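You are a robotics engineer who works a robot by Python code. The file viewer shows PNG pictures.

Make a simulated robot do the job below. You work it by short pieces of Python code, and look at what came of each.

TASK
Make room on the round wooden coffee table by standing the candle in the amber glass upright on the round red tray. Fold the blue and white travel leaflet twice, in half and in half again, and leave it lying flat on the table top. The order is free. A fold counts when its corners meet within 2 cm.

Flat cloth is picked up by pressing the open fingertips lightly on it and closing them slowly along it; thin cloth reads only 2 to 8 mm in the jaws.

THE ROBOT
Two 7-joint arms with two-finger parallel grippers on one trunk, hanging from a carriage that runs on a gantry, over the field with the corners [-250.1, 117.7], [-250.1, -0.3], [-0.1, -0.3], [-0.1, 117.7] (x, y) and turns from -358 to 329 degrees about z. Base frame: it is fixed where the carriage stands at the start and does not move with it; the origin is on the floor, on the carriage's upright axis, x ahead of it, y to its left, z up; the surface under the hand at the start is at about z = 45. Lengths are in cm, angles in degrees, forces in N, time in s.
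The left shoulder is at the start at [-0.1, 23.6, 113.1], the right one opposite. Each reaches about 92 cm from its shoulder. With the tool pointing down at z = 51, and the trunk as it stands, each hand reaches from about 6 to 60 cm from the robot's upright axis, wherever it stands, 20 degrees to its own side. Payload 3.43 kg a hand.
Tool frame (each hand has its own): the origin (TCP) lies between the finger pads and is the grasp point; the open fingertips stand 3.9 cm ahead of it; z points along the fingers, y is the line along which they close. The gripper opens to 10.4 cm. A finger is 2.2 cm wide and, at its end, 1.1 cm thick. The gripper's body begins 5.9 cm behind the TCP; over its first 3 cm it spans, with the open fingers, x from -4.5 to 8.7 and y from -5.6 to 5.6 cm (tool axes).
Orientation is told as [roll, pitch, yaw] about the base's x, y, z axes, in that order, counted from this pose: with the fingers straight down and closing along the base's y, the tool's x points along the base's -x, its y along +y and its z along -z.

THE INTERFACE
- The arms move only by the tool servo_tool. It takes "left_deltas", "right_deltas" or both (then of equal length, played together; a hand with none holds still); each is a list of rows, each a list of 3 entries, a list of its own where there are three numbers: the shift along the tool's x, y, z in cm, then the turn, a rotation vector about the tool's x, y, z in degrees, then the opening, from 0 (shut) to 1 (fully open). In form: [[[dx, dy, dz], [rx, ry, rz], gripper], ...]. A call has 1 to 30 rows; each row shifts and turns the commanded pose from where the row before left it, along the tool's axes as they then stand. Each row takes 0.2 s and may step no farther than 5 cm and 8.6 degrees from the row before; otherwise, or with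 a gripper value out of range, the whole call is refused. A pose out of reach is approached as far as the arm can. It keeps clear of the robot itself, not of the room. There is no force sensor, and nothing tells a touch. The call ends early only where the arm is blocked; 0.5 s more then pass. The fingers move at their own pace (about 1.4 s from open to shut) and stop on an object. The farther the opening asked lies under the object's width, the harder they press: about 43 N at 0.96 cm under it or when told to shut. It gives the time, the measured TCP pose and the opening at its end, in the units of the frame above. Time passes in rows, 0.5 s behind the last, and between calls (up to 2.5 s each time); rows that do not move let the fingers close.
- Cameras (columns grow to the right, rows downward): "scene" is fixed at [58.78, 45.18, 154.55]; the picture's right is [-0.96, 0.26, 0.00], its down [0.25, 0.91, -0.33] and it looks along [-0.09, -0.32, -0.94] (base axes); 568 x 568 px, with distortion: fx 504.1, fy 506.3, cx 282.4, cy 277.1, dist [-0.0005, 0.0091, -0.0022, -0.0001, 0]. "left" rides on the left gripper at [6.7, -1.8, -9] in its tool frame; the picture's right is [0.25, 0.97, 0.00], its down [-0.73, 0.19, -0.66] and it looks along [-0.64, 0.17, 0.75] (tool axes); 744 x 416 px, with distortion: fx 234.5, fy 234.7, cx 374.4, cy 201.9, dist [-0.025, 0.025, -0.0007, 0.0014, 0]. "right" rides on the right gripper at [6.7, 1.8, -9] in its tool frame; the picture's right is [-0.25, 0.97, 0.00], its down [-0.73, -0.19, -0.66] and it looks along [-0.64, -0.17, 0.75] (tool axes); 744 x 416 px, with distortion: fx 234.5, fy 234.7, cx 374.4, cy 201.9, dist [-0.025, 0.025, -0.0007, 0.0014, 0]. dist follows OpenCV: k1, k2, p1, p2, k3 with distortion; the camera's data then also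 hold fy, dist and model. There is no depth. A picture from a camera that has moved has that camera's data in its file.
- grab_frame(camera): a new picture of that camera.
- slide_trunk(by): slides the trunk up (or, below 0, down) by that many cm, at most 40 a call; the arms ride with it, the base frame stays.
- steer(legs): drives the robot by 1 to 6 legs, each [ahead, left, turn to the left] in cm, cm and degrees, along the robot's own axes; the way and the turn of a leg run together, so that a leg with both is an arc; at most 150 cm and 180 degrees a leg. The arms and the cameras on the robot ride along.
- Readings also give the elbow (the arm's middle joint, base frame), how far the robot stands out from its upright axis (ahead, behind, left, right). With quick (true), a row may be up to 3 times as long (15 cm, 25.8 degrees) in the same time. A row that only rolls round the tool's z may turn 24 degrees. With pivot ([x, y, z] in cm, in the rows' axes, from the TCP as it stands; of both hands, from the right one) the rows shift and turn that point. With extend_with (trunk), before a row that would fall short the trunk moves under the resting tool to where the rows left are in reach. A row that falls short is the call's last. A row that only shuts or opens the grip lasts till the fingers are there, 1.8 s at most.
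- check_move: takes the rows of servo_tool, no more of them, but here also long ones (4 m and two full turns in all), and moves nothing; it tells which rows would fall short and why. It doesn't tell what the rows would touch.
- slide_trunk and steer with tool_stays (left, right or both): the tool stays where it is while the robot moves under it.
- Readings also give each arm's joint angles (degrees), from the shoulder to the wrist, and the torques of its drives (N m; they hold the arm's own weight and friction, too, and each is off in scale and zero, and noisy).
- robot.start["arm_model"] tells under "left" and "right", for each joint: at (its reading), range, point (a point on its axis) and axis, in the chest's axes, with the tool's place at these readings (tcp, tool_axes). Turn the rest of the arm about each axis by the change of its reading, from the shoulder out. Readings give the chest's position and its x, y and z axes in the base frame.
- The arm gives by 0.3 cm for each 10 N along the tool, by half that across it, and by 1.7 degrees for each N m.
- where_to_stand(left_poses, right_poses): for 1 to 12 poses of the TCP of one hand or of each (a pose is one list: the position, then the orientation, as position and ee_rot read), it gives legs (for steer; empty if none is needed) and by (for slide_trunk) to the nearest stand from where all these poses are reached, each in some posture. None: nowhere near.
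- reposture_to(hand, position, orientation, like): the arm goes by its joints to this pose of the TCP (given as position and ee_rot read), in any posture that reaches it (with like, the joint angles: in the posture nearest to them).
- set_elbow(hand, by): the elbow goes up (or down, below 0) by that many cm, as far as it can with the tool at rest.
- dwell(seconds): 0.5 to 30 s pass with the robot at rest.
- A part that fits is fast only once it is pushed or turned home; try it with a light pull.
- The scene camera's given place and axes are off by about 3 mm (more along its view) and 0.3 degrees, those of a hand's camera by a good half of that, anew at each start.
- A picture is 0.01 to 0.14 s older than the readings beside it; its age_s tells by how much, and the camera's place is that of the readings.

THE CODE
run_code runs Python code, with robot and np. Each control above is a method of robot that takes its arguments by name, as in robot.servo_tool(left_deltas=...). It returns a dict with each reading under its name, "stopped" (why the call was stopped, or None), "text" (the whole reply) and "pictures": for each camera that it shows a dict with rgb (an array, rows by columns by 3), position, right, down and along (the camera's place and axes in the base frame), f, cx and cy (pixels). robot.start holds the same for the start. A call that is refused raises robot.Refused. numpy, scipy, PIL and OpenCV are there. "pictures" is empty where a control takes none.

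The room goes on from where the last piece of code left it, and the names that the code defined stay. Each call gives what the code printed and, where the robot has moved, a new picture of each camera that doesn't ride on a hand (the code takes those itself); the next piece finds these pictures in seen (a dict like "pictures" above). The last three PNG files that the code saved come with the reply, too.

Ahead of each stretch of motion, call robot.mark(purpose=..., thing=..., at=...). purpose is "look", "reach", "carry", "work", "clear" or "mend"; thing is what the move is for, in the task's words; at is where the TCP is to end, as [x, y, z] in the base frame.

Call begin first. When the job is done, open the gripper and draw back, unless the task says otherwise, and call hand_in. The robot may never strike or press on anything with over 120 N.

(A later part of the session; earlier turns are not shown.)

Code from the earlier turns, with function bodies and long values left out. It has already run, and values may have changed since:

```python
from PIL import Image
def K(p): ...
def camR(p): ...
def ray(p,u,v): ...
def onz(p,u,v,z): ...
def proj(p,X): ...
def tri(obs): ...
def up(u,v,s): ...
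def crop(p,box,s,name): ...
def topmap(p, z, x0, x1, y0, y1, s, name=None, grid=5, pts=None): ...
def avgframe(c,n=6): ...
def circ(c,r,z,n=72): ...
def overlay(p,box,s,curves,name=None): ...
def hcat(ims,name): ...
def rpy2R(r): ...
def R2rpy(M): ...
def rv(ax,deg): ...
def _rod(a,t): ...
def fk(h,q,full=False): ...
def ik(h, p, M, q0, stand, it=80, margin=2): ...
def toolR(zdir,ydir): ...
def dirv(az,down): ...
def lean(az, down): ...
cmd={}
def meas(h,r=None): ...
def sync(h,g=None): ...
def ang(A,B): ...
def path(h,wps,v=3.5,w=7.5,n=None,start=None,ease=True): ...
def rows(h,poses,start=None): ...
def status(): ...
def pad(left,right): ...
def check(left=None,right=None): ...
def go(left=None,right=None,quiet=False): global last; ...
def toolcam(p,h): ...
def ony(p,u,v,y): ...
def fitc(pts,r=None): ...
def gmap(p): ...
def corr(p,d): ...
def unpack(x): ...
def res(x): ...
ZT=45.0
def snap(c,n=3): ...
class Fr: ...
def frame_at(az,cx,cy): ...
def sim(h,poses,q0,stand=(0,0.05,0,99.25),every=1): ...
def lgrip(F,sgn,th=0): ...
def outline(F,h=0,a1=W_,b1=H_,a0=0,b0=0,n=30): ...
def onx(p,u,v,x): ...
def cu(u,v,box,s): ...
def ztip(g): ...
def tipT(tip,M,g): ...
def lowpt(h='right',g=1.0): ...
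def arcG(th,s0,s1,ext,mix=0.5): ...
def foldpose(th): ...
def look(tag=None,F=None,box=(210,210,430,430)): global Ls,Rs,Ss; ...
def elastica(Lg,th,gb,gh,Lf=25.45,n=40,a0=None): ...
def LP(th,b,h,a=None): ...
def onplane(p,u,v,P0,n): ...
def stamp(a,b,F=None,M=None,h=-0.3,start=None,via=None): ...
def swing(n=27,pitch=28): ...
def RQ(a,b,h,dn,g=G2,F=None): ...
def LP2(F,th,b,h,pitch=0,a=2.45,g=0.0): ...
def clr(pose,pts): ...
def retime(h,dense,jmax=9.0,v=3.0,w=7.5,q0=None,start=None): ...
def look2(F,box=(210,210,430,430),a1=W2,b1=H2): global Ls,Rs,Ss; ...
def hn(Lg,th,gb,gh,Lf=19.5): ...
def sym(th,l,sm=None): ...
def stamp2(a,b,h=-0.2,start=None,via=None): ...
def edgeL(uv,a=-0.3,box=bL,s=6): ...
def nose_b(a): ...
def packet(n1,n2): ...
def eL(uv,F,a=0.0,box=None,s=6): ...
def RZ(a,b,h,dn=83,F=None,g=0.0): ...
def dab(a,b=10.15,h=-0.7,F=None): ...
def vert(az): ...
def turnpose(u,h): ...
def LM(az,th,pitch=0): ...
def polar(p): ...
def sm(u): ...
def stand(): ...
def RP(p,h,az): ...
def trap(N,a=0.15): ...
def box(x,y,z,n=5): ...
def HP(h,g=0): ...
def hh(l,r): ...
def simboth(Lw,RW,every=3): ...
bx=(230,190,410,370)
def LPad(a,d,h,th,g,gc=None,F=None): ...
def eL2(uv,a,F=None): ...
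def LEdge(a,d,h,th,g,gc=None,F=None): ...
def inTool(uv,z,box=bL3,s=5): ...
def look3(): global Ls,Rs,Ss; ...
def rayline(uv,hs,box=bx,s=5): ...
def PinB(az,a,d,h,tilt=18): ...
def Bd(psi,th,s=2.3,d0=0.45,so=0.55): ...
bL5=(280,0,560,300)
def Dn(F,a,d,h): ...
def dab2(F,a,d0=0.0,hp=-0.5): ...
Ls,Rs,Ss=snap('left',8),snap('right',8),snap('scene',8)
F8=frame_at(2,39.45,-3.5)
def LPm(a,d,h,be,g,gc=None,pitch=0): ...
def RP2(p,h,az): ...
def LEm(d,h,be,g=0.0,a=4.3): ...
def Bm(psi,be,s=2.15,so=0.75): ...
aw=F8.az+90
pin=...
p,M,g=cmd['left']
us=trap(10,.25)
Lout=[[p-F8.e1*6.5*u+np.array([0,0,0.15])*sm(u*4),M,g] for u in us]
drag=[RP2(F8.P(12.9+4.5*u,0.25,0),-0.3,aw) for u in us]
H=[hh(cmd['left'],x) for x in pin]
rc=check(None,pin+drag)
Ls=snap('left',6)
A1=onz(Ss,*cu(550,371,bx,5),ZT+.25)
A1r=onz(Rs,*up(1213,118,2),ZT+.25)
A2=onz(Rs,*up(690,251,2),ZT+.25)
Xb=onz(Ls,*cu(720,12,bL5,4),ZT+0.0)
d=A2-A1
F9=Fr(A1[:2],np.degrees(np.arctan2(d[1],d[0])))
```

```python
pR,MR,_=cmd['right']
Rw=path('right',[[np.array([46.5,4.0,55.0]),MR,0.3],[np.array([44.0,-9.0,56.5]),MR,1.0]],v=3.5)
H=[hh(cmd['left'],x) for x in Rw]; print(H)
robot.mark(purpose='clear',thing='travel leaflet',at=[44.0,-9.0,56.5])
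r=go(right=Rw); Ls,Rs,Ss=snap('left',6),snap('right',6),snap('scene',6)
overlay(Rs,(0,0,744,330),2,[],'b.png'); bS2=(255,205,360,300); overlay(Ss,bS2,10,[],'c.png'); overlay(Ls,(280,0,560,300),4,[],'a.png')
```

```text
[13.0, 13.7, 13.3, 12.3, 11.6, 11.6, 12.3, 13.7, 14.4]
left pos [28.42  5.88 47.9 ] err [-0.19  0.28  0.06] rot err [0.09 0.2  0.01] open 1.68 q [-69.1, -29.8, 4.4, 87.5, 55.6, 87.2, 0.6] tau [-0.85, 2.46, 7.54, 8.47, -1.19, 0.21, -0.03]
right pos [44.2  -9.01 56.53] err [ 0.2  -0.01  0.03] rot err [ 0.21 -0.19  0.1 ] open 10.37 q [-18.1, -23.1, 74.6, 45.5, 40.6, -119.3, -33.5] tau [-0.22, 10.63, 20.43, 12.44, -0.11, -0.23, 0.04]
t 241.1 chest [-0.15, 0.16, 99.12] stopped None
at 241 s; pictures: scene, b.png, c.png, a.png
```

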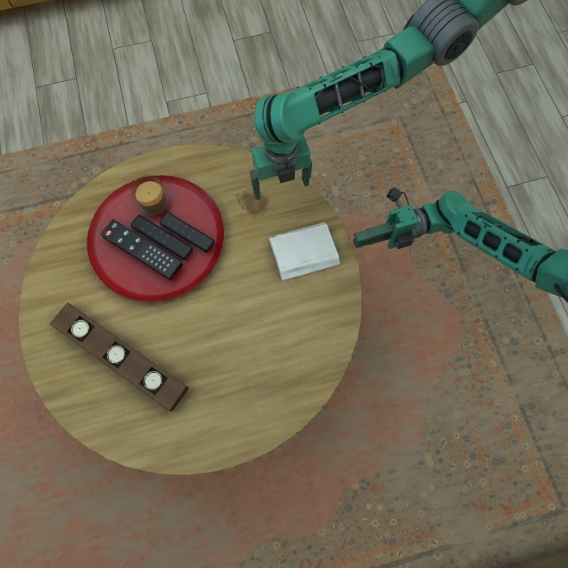

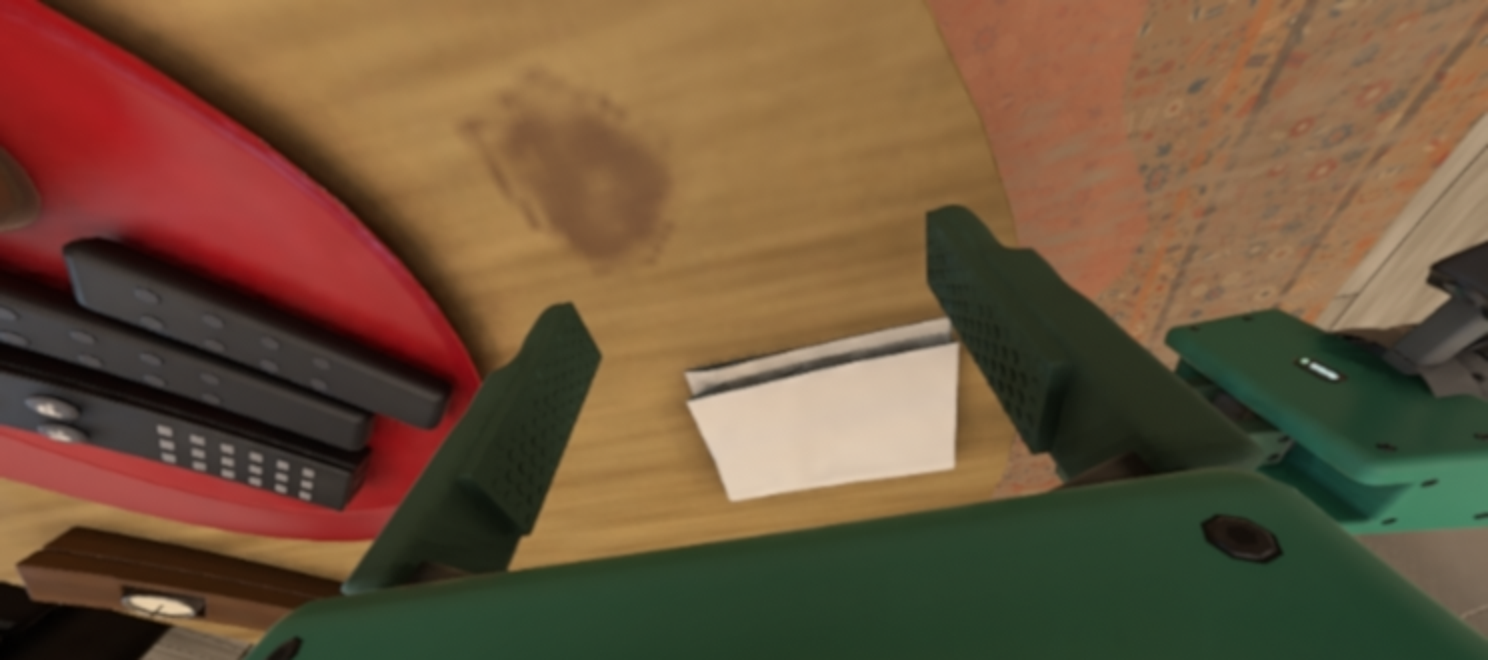

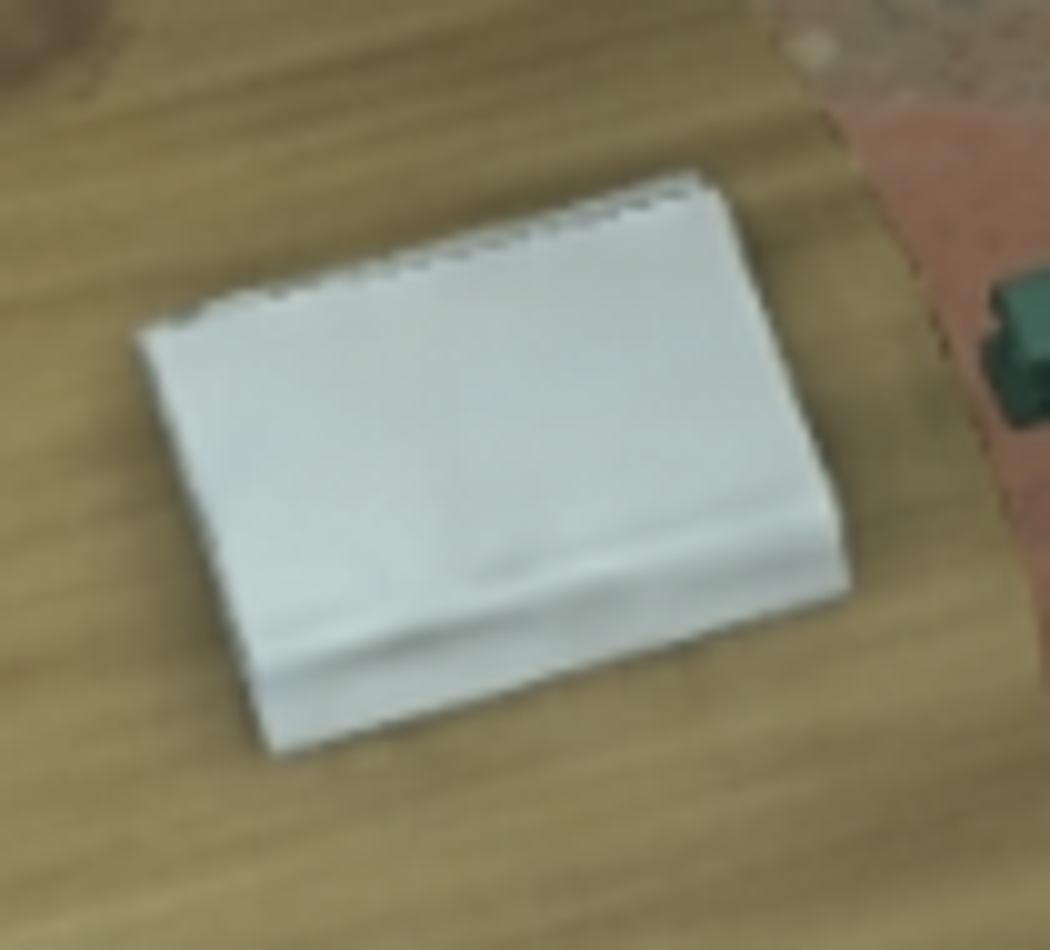

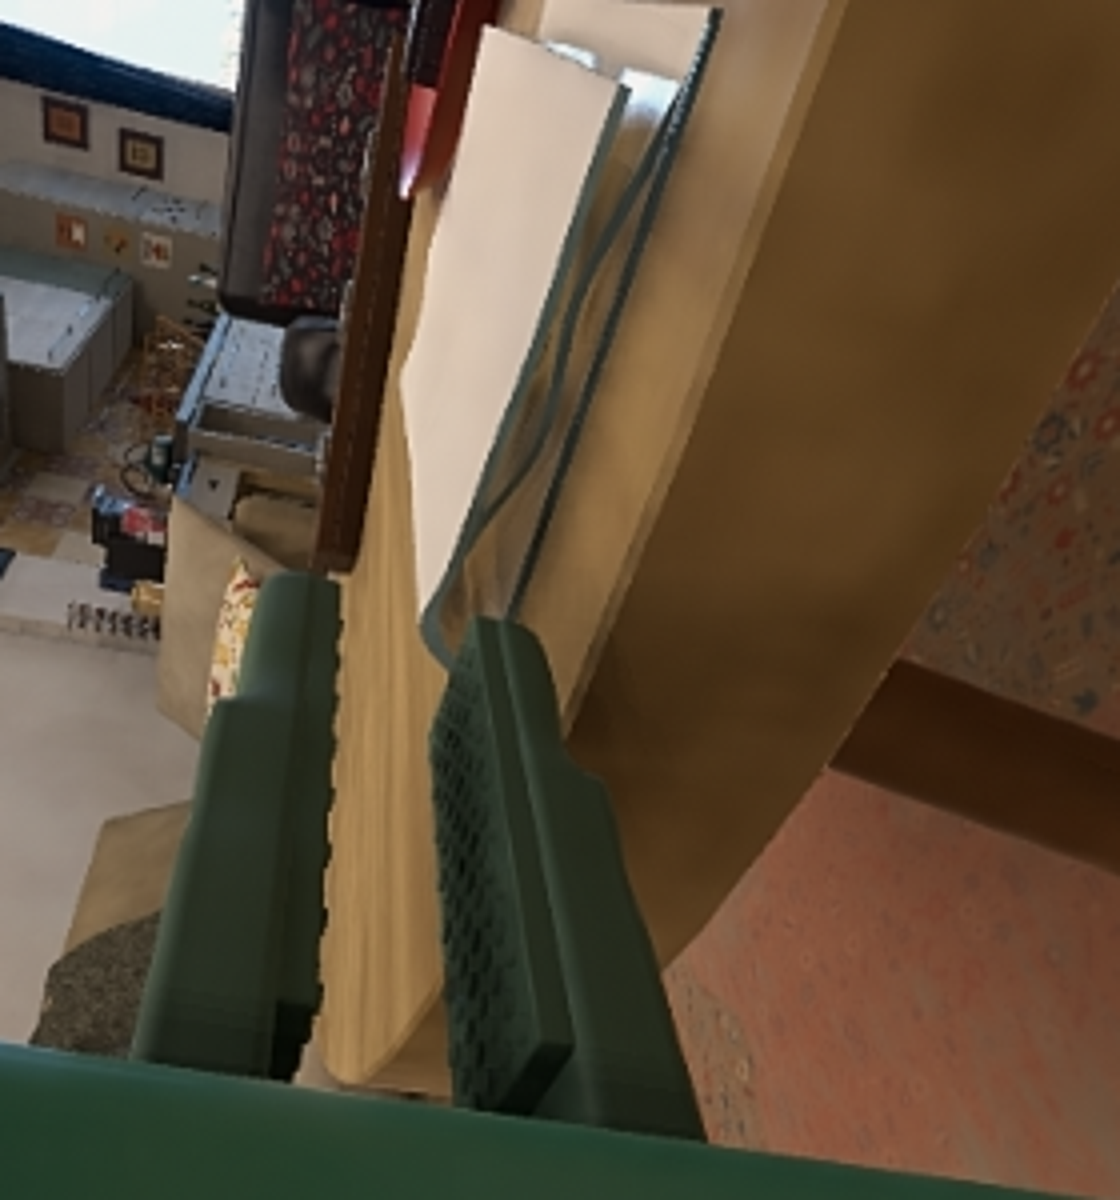

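```python
bR2=(335,175,385,215); overlay(Rs,bR2,20,[],'b.png')
X1,e=tri([(Ss,*cu(139,334,bS2,10)),(Rs,*up(688,402,2)),(Ls,*cu(483,24,bL5,4))]); print('flap spine corner',F9.loc(X1),e)
X1b,e=tri([(Rs,*up(688,402,2)),(Ls,*cu(483,24,bL5,4))]); print('  R+L',F9.loc(X1b),e)
X1c,e=tri([(Ss,*cu(139,334,bS2,10)),(Rs,*up(688,402,2))]); print('  S+R',F9.loc(X1c),e)
for h in(0.0,0.15,0.3):
    Xb=onz(Rs,*up(685,372,2),ZT+h); print('bottom spine corner',F9.loc(Xb),np.linalg.norm(Xb-X1),np.linalg.norm(Xb-X1b),np.linalg.norm(Xb-X1c))
X2,e=tri([(Ss,*cu(718,188,bS2,10)),(Rs,*up(958,343,2)),(Ls,*cu(624,86,bL5,4))]); print('flap outer',F9.loc(X2),e)
X3,e=tri([(Ss,*cu(698,172,bS2,10)),(Rs,*up(948,317,2)),(Ls,*cu(719,9,bL5,4))]); print('bottom',F9.loc(X3),e,np.linalg.norm(X2-X3))
Xr,e=tri([(Rs,*up(731,500,2)),(Ls,*cu(401,378,bL5,4))]); print('ridge spine end',F9.loc(Xr),e)
overlay(Ls,(380,0,440,40),16,[],'a.png')
```

```text
flap spine corner [ 14.25 -10.09   1.73] [0.06, 0.06, 0.01]
  R+L [ 14.19 -10.08   1.74] [0.0, 0.0]
  S+R [ 14.25 -10.09   1.73] [0.06, 0.06]
bottom spine corner [ 14.32 -10.8    0.  ] 1.873667529820841 1.884416615607555 1.8711258224198166
bottom spine corner [ 14.27 -10.91   0.15] 1.7812332990753885 1.7908690934522151 1.77809446916686
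bottom spine corner [ 14.22 -11.01   0.3 ] 1.705164138278021 1.7134844200900272 1.7013990297815769
flap outer [  0.1  -10.29   0.95] [0.05, 0.06, 0.04]
bottom [  0.27 -11.25  -0.02] [0.09, 0.1, 0.03] 1.3761015194061983
ridge spine end [13.96 -1.63  1.94] [0.01, 0.01]
at 241 s; pictures: b.png, a.png
```

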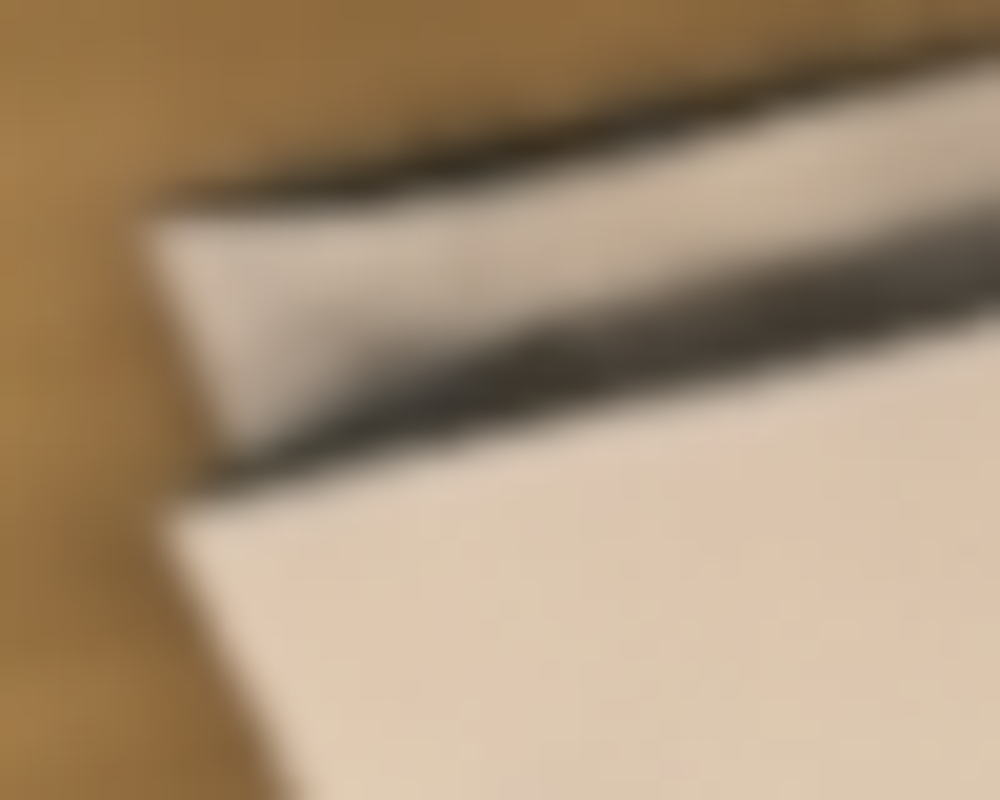

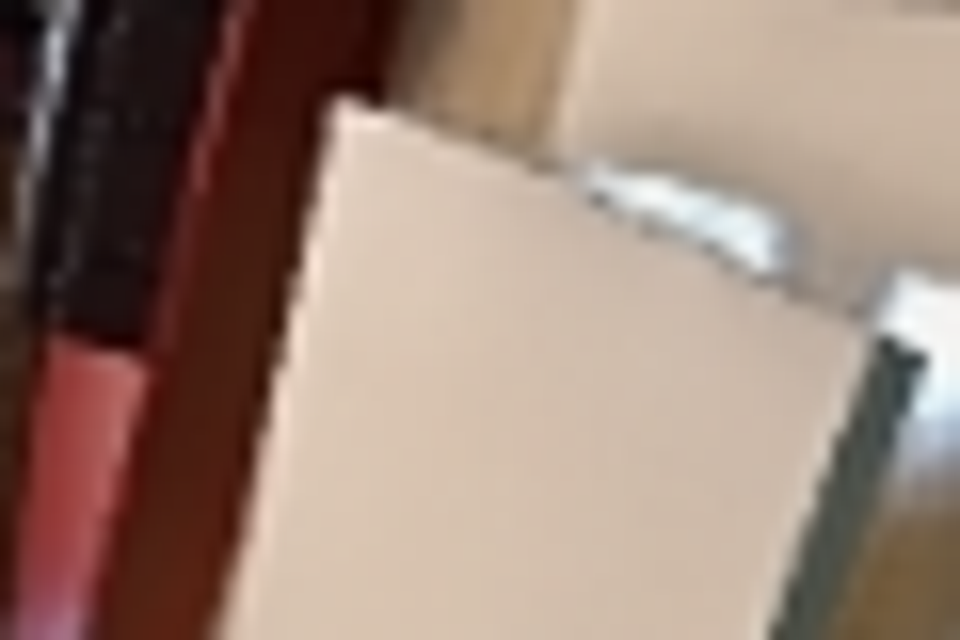

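```python
pL,ML,gL=cmd['left']; pR,MR,_=cmd['right']
Lw=path('left',[[pL+[-2.0,0,4.0],ML,gL],[pL+[-3.5,0.5,9.0],rv(F8.e2,8)@ML,0.5],[pL+[-4.0,1.5,17.0],rv(F8.e2,22)@ML,1.0]],v=3.0)
Rw=path('right',[[np.array([36.0,-18.0,69.0]),MR,1.0]],n=len(Lw))
simboth(Lw,Rw,2); rc=check(Lw,Rw)
if 'every row' in rc['text']:
    robot.mark(purpose='clear',thing='travel leaflet',at=[float(v) for v in Lw[-1][0]])
    r=go(left=Lw,right=Rw)
    Sf=snap('scene',6); S0_=robot.start['pictures']['scene']
    im=Image.new('RGB',(1520,760)); bb=(10,120,390,500)
    im.paste(Image.fromarray(S0_['rgb']).crop(bb).resize((760,760),Image.BICUBIC),(0,0)); im.paste(Image.fromarray(Sf['rgb']).crop(bb).resize((760,760),Image.BICUBIC),(760,0)); im.save('a.png')
    overlay(Sf,bS2,10,[],'c.png'); Rf=snap('right'); overlay(Rf,(0,0,744,330),2,[],'b.png')
```

```text
0 [28.2  5.6 48.5] [-70. -30.   5.  89.  56.  88.  -1.] dq 1.0 | [43.7 -9.4 57. ] [ -18.  -25.   76.   47.   41. -121.  -33.] dq 2.0 ik 0.01 ang 0.0 clr 8.4 hh 14.7
2 [26.3  5.6 52.6] [-75. -37.   8.  98.  59.  92.  -9.] dq 5.0 | [ 41.6 -11.7  60.2] [ -16.  -34.   83.   52.   45. -127.  -31.] dq 5.0 ik 0.0 ang 1.3 clr 10.6 hh 16.0
4 [25.1  6.1 57.2] [-78. -45.  12. 111.  68.  93. -20.] dq 6.0 | [ 39.5 -14.1  63.6] [ -13.  -43.   89.   58.   49. -133.  -30.] dq 5.0 ik 0.0 ang 3.7 clr 14.3 hh 16.2
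6 [24.7  6.7 61.9] [-76. -52.  16. 123.  79.  93. -31.] dq 6.0 | [ 37.3 -16.5  66.9] [ -10.  -50.   93.   67.   55. -141.  -27.] dq 5.0 ik 0.0 ang 4.1 clr 18.6 hh 15.1
8 [24.6  7.1 64.8] [-74. -55.  19. 129.  85.  94. -39.] dq 2.0 | [ 36. -18.  69.] [  -8.  -53.   93.   73.   60. -148.  -23.] dq 2.0 ik 0.02 ang 1.3 clr 21.5 hh 15.0
every row is in reach
left pos [24.34  7.31 64.84] err [-0.27  0.21 -0.  ] rot err [ 0.21  0.28 -0.06] open 10.4 q [-75.0, -53.9, 15.6, 131.6, 84.8, 94.9, -39.9] tau [-0.69, -0.87, 7.1, 9.99, -1.32, -0.49, 0.06]
right pos [ 36.19 -17.87  68.85] err [ 0.19  0.13 -0.15] rot err [ 0.11 -0.2   0.1 ] open 10.37 q [-8.8, -48.5, 87.0, 75.9, 63.4, -151.8, -20.0] tau [-0.08, 6.41, 19.65, 12.17, 0.07, -0.11, 0.02]
t 243.4 chest [-0.15, 0.13, 99.15] stopped None
at 243 s; pictures: scene, a.png, c.png, b.png
```

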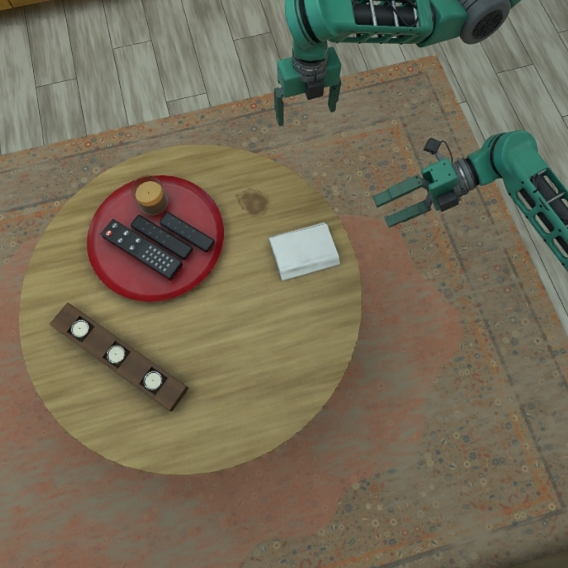

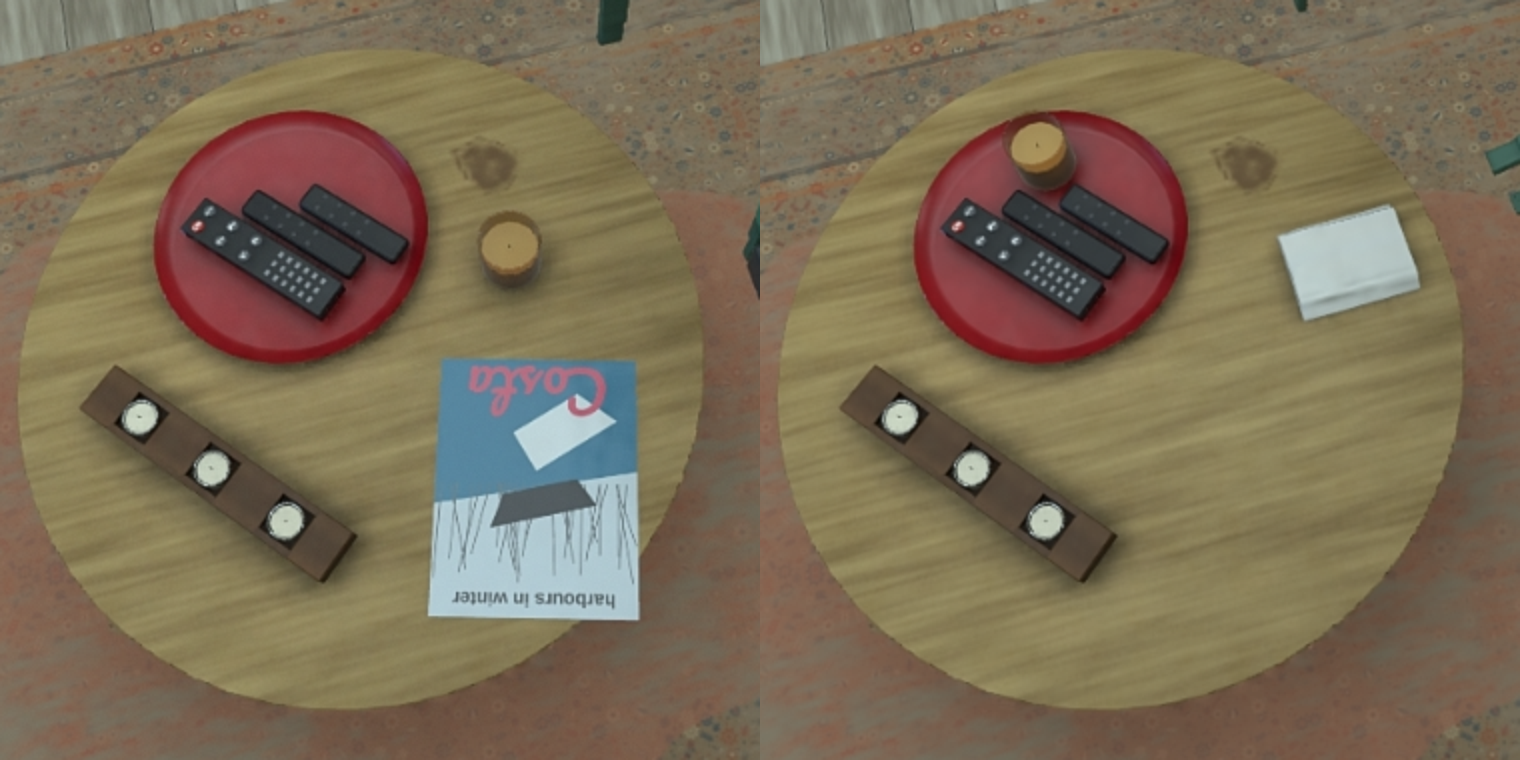

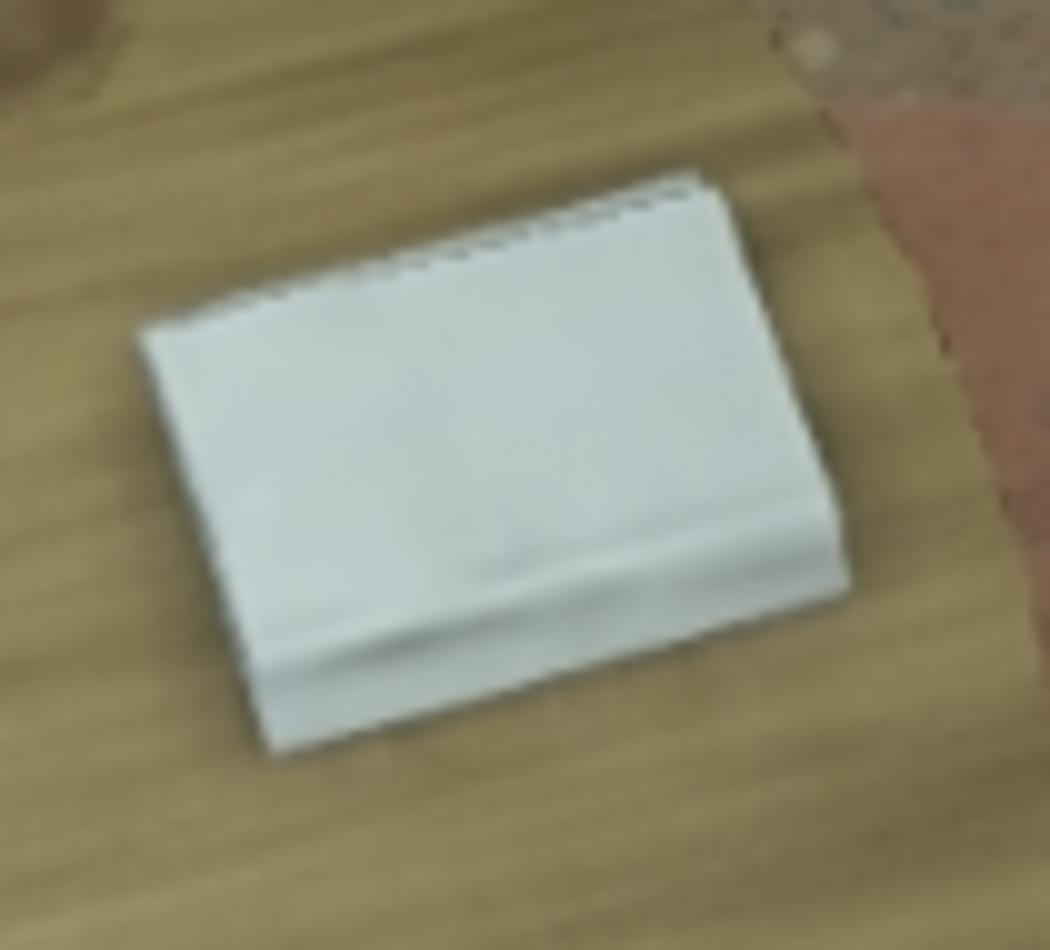

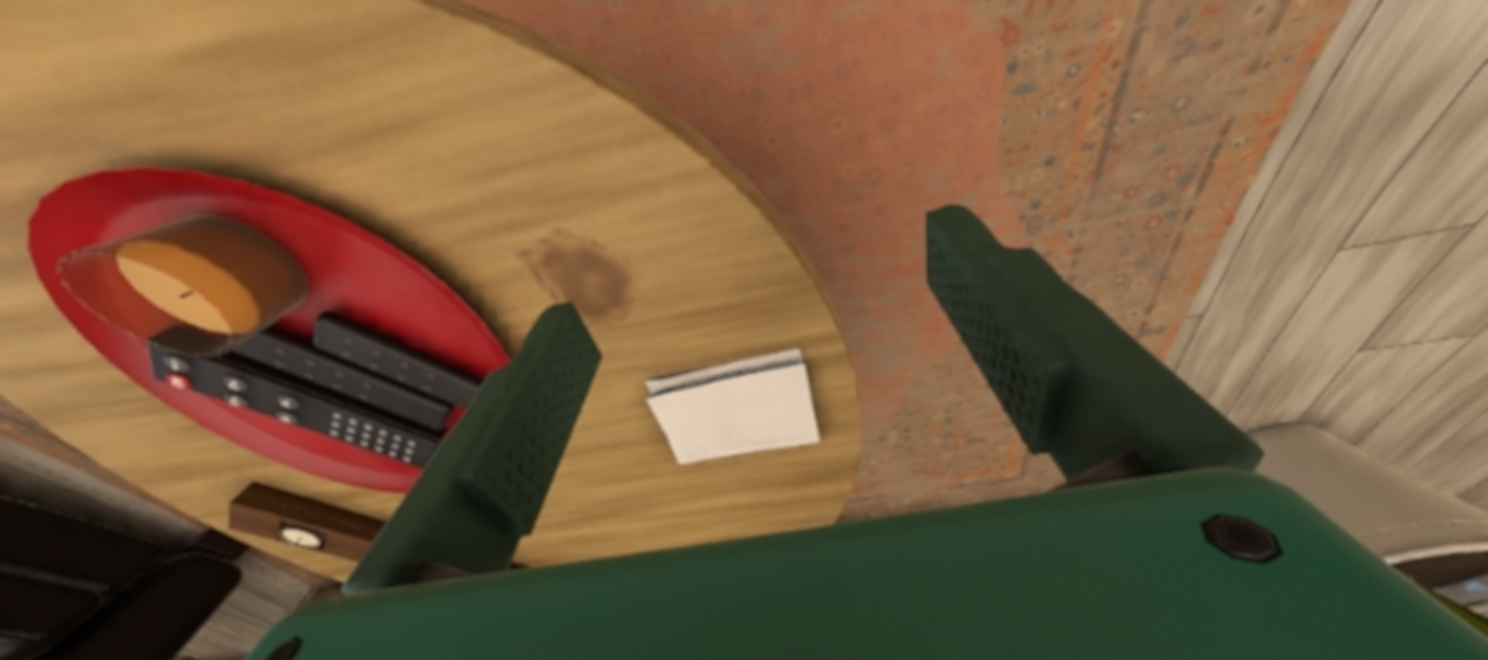

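Request:
hand_in()

```text
Handed in.
```

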